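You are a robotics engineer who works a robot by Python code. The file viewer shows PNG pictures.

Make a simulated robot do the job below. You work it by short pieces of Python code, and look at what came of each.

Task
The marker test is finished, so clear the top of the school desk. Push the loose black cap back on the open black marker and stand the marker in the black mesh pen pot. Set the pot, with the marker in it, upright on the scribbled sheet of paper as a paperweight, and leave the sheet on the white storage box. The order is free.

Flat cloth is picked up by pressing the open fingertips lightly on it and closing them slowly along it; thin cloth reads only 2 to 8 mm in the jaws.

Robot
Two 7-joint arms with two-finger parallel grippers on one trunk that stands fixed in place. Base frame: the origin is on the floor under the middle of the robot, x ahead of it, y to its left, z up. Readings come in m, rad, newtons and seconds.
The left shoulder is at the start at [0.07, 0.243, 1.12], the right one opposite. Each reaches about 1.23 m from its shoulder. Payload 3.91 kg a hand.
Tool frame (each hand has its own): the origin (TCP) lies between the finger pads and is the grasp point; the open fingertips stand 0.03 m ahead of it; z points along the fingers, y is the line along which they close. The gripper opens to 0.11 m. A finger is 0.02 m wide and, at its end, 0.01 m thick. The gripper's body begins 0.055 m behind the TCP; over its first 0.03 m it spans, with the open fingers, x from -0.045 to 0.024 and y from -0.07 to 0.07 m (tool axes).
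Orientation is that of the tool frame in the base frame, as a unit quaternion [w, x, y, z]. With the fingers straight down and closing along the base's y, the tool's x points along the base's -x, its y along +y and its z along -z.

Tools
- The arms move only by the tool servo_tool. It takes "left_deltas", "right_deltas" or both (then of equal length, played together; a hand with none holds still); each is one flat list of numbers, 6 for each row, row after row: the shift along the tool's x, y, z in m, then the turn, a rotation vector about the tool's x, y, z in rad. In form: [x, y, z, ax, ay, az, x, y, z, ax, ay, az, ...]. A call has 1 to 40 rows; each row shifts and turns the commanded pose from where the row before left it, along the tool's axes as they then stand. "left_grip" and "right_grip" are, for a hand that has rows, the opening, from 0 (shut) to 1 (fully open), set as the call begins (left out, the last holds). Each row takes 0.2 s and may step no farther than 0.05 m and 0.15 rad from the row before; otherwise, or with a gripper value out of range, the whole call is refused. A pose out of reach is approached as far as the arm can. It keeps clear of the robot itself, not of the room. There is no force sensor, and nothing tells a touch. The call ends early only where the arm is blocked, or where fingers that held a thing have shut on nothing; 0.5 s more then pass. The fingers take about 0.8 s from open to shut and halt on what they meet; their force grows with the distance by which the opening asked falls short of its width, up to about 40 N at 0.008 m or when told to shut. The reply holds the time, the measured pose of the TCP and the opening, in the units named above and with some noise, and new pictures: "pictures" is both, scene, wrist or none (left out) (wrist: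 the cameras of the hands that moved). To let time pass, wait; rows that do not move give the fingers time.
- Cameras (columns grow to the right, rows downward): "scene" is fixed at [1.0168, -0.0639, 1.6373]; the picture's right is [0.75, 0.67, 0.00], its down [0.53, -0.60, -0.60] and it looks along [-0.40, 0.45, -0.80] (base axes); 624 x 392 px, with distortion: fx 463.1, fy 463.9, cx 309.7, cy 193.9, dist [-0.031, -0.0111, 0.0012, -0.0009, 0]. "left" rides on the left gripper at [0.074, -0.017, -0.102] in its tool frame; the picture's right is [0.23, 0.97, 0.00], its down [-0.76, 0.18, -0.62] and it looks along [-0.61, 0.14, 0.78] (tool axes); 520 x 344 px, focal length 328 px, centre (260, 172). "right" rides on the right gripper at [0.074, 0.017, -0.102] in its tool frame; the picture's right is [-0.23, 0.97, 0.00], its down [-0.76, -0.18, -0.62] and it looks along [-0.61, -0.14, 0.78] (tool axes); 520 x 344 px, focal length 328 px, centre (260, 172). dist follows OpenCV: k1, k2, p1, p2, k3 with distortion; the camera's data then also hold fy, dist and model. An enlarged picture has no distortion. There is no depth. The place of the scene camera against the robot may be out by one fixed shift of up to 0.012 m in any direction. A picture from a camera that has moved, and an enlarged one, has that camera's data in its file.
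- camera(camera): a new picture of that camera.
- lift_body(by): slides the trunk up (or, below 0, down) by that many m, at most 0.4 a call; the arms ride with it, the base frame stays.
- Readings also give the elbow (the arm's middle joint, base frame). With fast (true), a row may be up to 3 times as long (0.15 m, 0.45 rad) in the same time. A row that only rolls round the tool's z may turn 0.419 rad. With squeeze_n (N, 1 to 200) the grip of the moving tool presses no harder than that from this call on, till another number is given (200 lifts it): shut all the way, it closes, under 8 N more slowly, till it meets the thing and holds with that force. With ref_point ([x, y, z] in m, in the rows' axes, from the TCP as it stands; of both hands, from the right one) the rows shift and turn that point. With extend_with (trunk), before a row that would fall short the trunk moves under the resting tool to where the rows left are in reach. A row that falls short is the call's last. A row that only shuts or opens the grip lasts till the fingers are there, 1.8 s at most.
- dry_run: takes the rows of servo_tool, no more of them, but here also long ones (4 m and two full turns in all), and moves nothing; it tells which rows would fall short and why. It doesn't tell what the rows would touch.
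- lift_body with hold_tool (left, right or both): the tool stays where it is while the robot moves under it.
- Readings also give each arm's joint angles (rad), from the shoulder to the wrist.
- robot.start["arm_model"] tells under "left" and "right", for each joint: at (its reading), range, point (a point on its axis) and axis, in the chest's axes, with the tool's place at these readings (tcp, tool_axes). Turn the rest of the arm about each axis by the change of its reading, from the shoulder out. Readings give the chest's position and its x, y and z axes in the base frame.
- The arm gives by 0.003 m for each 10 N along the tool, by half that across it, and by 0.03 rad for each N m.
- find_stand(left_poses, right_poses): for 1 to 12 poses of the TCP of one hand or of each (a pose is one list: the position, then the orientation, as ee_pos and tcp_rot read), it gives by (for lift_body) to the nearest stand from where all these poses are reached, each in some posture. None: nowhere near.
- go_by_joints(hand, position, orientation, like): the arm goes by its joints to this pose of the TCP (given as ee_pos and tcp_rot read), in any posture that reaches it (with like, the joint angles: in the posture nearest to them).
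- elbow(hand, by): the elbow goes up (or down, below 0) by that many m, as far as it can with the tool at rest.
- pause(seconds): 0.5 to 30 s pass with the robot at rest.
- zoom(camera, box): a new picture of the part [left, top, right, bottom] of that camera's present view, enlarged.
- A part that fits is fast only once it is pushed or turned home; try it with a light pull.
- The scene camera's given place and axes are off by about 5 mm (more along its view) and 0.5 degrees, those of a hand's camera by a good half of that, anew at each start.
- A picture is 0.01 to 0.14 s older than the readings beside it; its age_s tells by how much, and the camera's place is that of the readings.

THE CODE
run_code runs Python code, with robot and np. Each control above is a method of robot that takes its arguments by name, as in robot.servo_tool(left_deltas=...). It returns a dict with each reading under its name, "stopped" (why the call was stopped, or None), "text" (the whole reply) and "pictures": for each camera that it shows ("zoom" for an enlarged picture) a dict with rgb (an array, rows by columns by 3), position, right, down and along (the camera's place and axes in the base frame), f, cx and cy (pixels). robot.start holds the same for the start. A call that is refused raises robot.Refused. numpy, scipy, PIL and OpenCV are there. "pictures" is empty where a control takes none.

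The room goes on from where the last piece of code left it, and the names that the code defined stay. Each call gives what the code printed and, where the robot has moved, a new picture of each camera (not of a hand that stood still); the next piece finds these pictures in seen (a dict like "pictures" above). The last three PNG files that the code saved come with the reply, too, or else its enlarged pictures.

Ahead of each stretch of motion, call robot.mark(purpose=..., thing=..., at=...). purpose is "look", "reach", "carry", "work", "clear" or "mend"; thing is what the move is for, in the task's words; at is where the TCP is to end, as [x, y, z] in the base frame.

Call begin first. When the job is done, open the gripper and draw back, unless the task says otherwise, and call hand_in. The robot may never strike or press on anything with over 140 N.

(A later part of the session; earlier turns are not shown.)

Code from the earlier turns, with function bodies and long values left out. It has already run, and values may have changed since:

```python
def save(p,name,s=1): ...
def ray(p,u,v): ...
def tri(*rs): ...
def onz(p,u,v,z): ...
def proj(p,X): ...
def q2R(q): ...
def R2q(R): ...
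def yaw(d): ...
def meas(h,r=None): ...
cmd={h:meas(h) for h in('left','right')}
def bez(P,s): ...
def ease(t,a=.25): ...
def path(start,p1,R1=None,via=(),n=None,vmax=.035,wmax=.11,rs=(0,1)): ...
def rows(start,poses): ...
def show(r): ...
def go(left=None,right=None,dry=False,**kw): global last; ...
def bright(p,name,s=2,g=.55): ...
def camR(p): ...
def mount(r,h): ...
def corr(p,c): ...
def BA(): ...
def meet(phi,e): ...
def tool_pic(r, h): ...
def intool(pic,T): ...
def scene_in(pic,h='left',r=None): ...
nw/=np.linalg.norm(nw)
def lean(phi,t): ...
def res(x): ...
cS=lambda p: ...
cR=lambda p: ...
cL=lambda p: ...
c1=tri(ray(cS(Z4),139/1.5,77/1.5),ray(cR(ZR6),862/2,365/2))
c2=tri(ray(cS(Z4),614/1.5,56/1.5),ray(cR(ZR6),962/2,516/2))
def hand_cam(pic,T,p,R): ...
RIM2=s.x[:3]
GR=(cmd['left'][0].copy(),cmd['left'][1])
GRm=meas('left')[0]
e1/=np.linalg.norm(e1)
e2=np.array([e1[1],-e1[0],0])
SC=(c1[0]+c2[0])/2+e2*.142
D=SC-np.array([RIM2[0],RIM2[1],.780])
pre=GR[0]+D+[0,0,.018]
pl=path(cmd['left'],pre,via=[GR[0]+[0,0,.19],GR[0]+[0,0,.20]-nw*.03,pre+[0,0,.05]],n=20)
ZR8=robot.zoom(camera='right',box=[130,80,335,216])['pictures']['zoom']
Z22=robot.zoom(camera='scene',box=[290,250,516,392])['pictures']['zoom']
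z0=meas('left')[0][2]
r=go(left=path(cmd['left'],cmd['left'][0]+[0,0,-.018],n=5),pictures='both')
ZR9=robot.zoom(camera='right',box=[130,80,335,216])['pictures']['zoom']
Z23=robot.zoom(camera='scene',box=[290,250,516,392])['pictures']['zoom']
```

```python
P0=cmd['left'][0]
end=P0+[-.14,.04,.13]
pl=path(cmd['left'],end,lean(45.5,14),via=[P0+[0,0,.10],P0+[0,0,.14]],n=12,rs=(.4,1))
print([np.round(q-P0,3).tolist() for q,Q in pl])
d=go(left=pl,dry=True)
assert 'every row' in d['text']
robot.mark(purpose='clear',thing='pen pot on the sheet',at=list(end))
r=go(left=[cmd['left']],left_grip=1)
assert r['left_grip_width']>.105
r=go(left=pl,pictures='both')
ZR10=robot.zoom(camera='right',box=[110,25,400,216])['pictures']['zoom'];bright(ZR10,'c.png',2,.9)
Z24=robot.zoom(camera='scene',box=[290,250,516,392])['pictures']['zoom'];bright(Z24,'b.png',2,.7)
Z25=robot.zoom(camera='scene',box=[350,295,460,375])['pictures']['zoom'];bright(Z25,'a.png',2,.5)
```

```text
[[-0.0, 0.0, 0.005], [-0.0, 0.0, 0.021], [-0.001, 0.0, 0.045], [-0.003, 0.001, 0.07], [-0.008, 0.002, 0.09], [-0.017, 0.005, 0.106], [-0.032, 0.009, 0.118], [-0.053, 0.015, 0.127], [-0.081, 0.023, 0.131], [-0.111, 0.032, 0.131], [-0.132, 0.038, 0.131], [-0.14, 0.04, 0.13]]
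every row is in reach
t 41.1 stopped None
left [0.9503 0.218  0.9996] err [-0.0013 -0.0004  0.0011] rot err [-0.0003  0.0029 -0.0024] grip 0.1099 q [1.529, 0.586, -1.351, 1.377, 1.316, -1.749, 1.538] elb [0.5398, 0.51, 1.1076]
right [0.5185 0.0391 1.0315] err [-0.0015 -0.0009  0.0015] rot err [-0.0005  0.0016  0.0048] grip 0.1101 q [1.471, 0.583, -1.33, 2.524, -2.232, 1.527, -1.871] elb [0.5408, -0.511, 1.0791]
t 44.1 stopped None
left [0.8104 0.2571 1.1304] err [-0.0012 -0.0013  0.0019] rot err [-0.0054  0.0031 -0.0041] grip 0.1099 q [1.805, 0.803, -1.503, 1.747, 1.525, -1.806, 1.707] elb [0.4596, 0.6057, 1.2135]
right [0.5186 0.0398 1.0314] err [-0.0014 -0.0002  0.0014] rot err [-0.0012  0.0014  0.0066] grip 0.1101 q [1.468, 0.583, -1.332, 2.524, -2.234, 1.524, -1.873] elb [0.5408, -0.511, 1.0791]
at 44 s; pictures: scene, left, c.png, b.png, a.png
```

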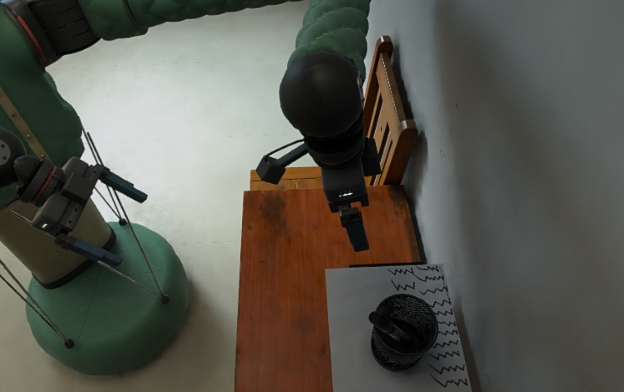

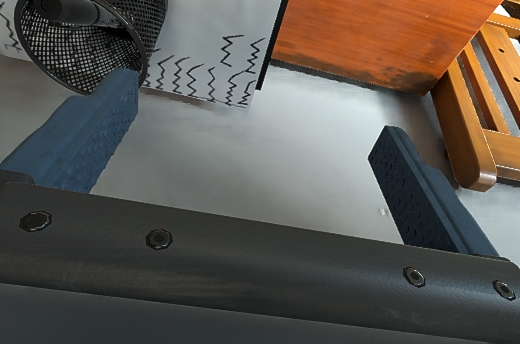

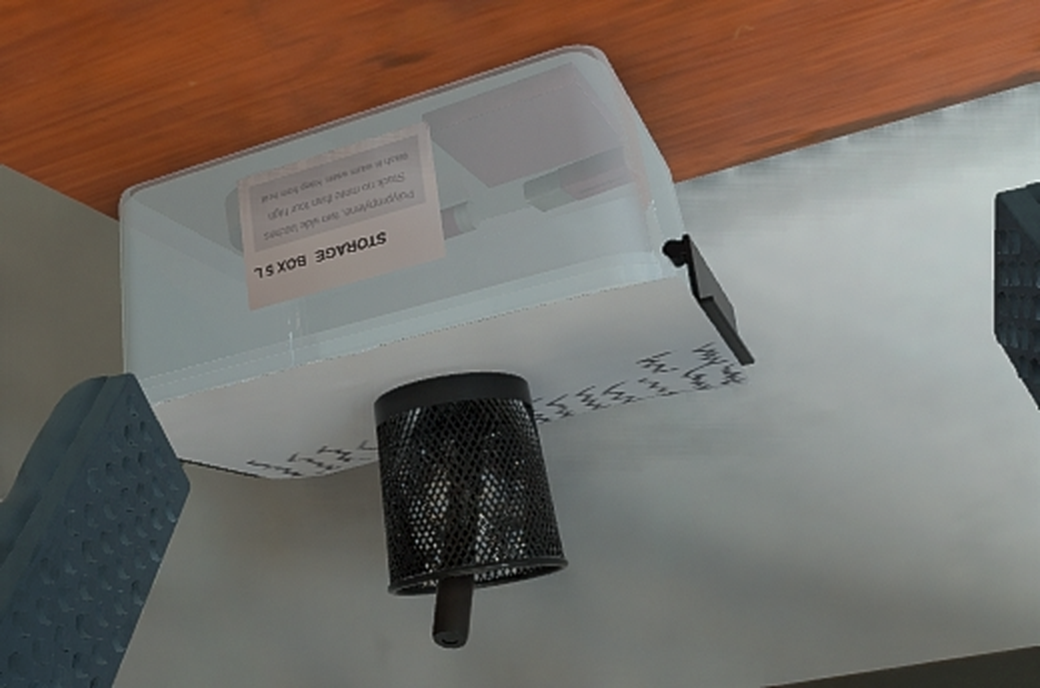

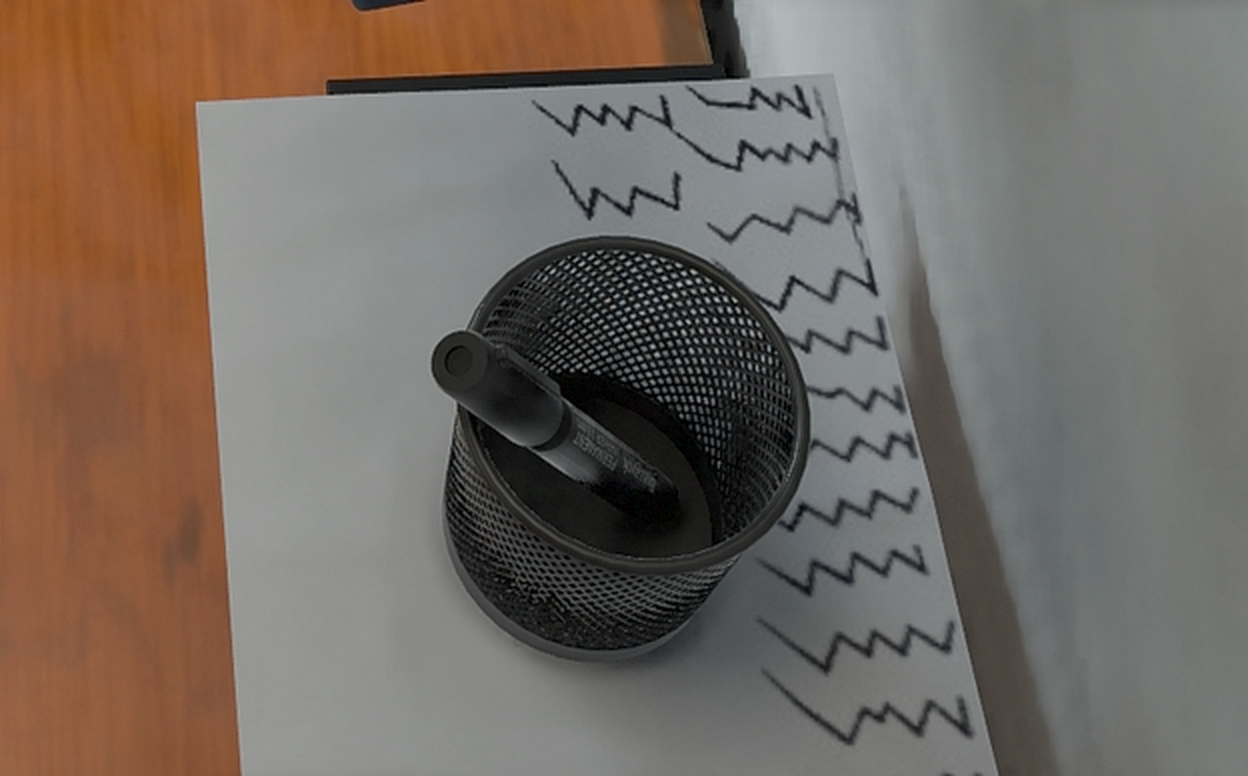

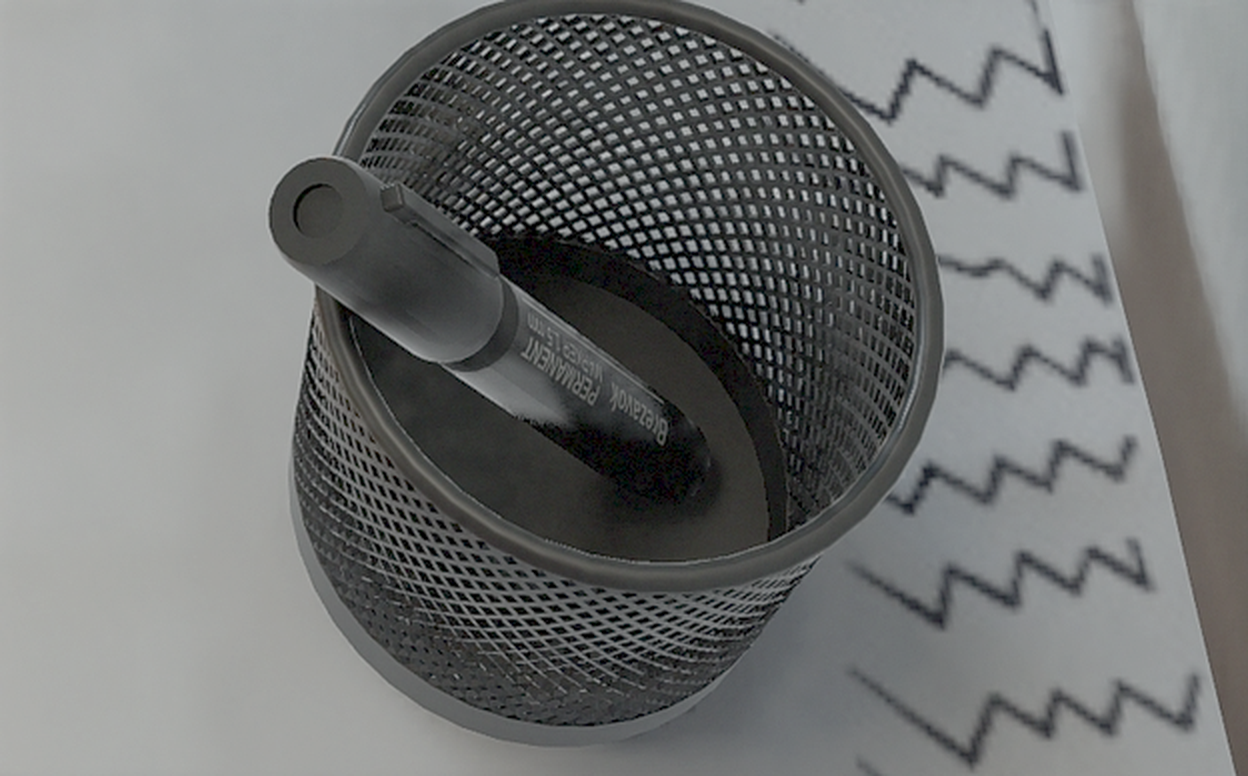

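Request:
hand_in()

```text
Handed in.
```

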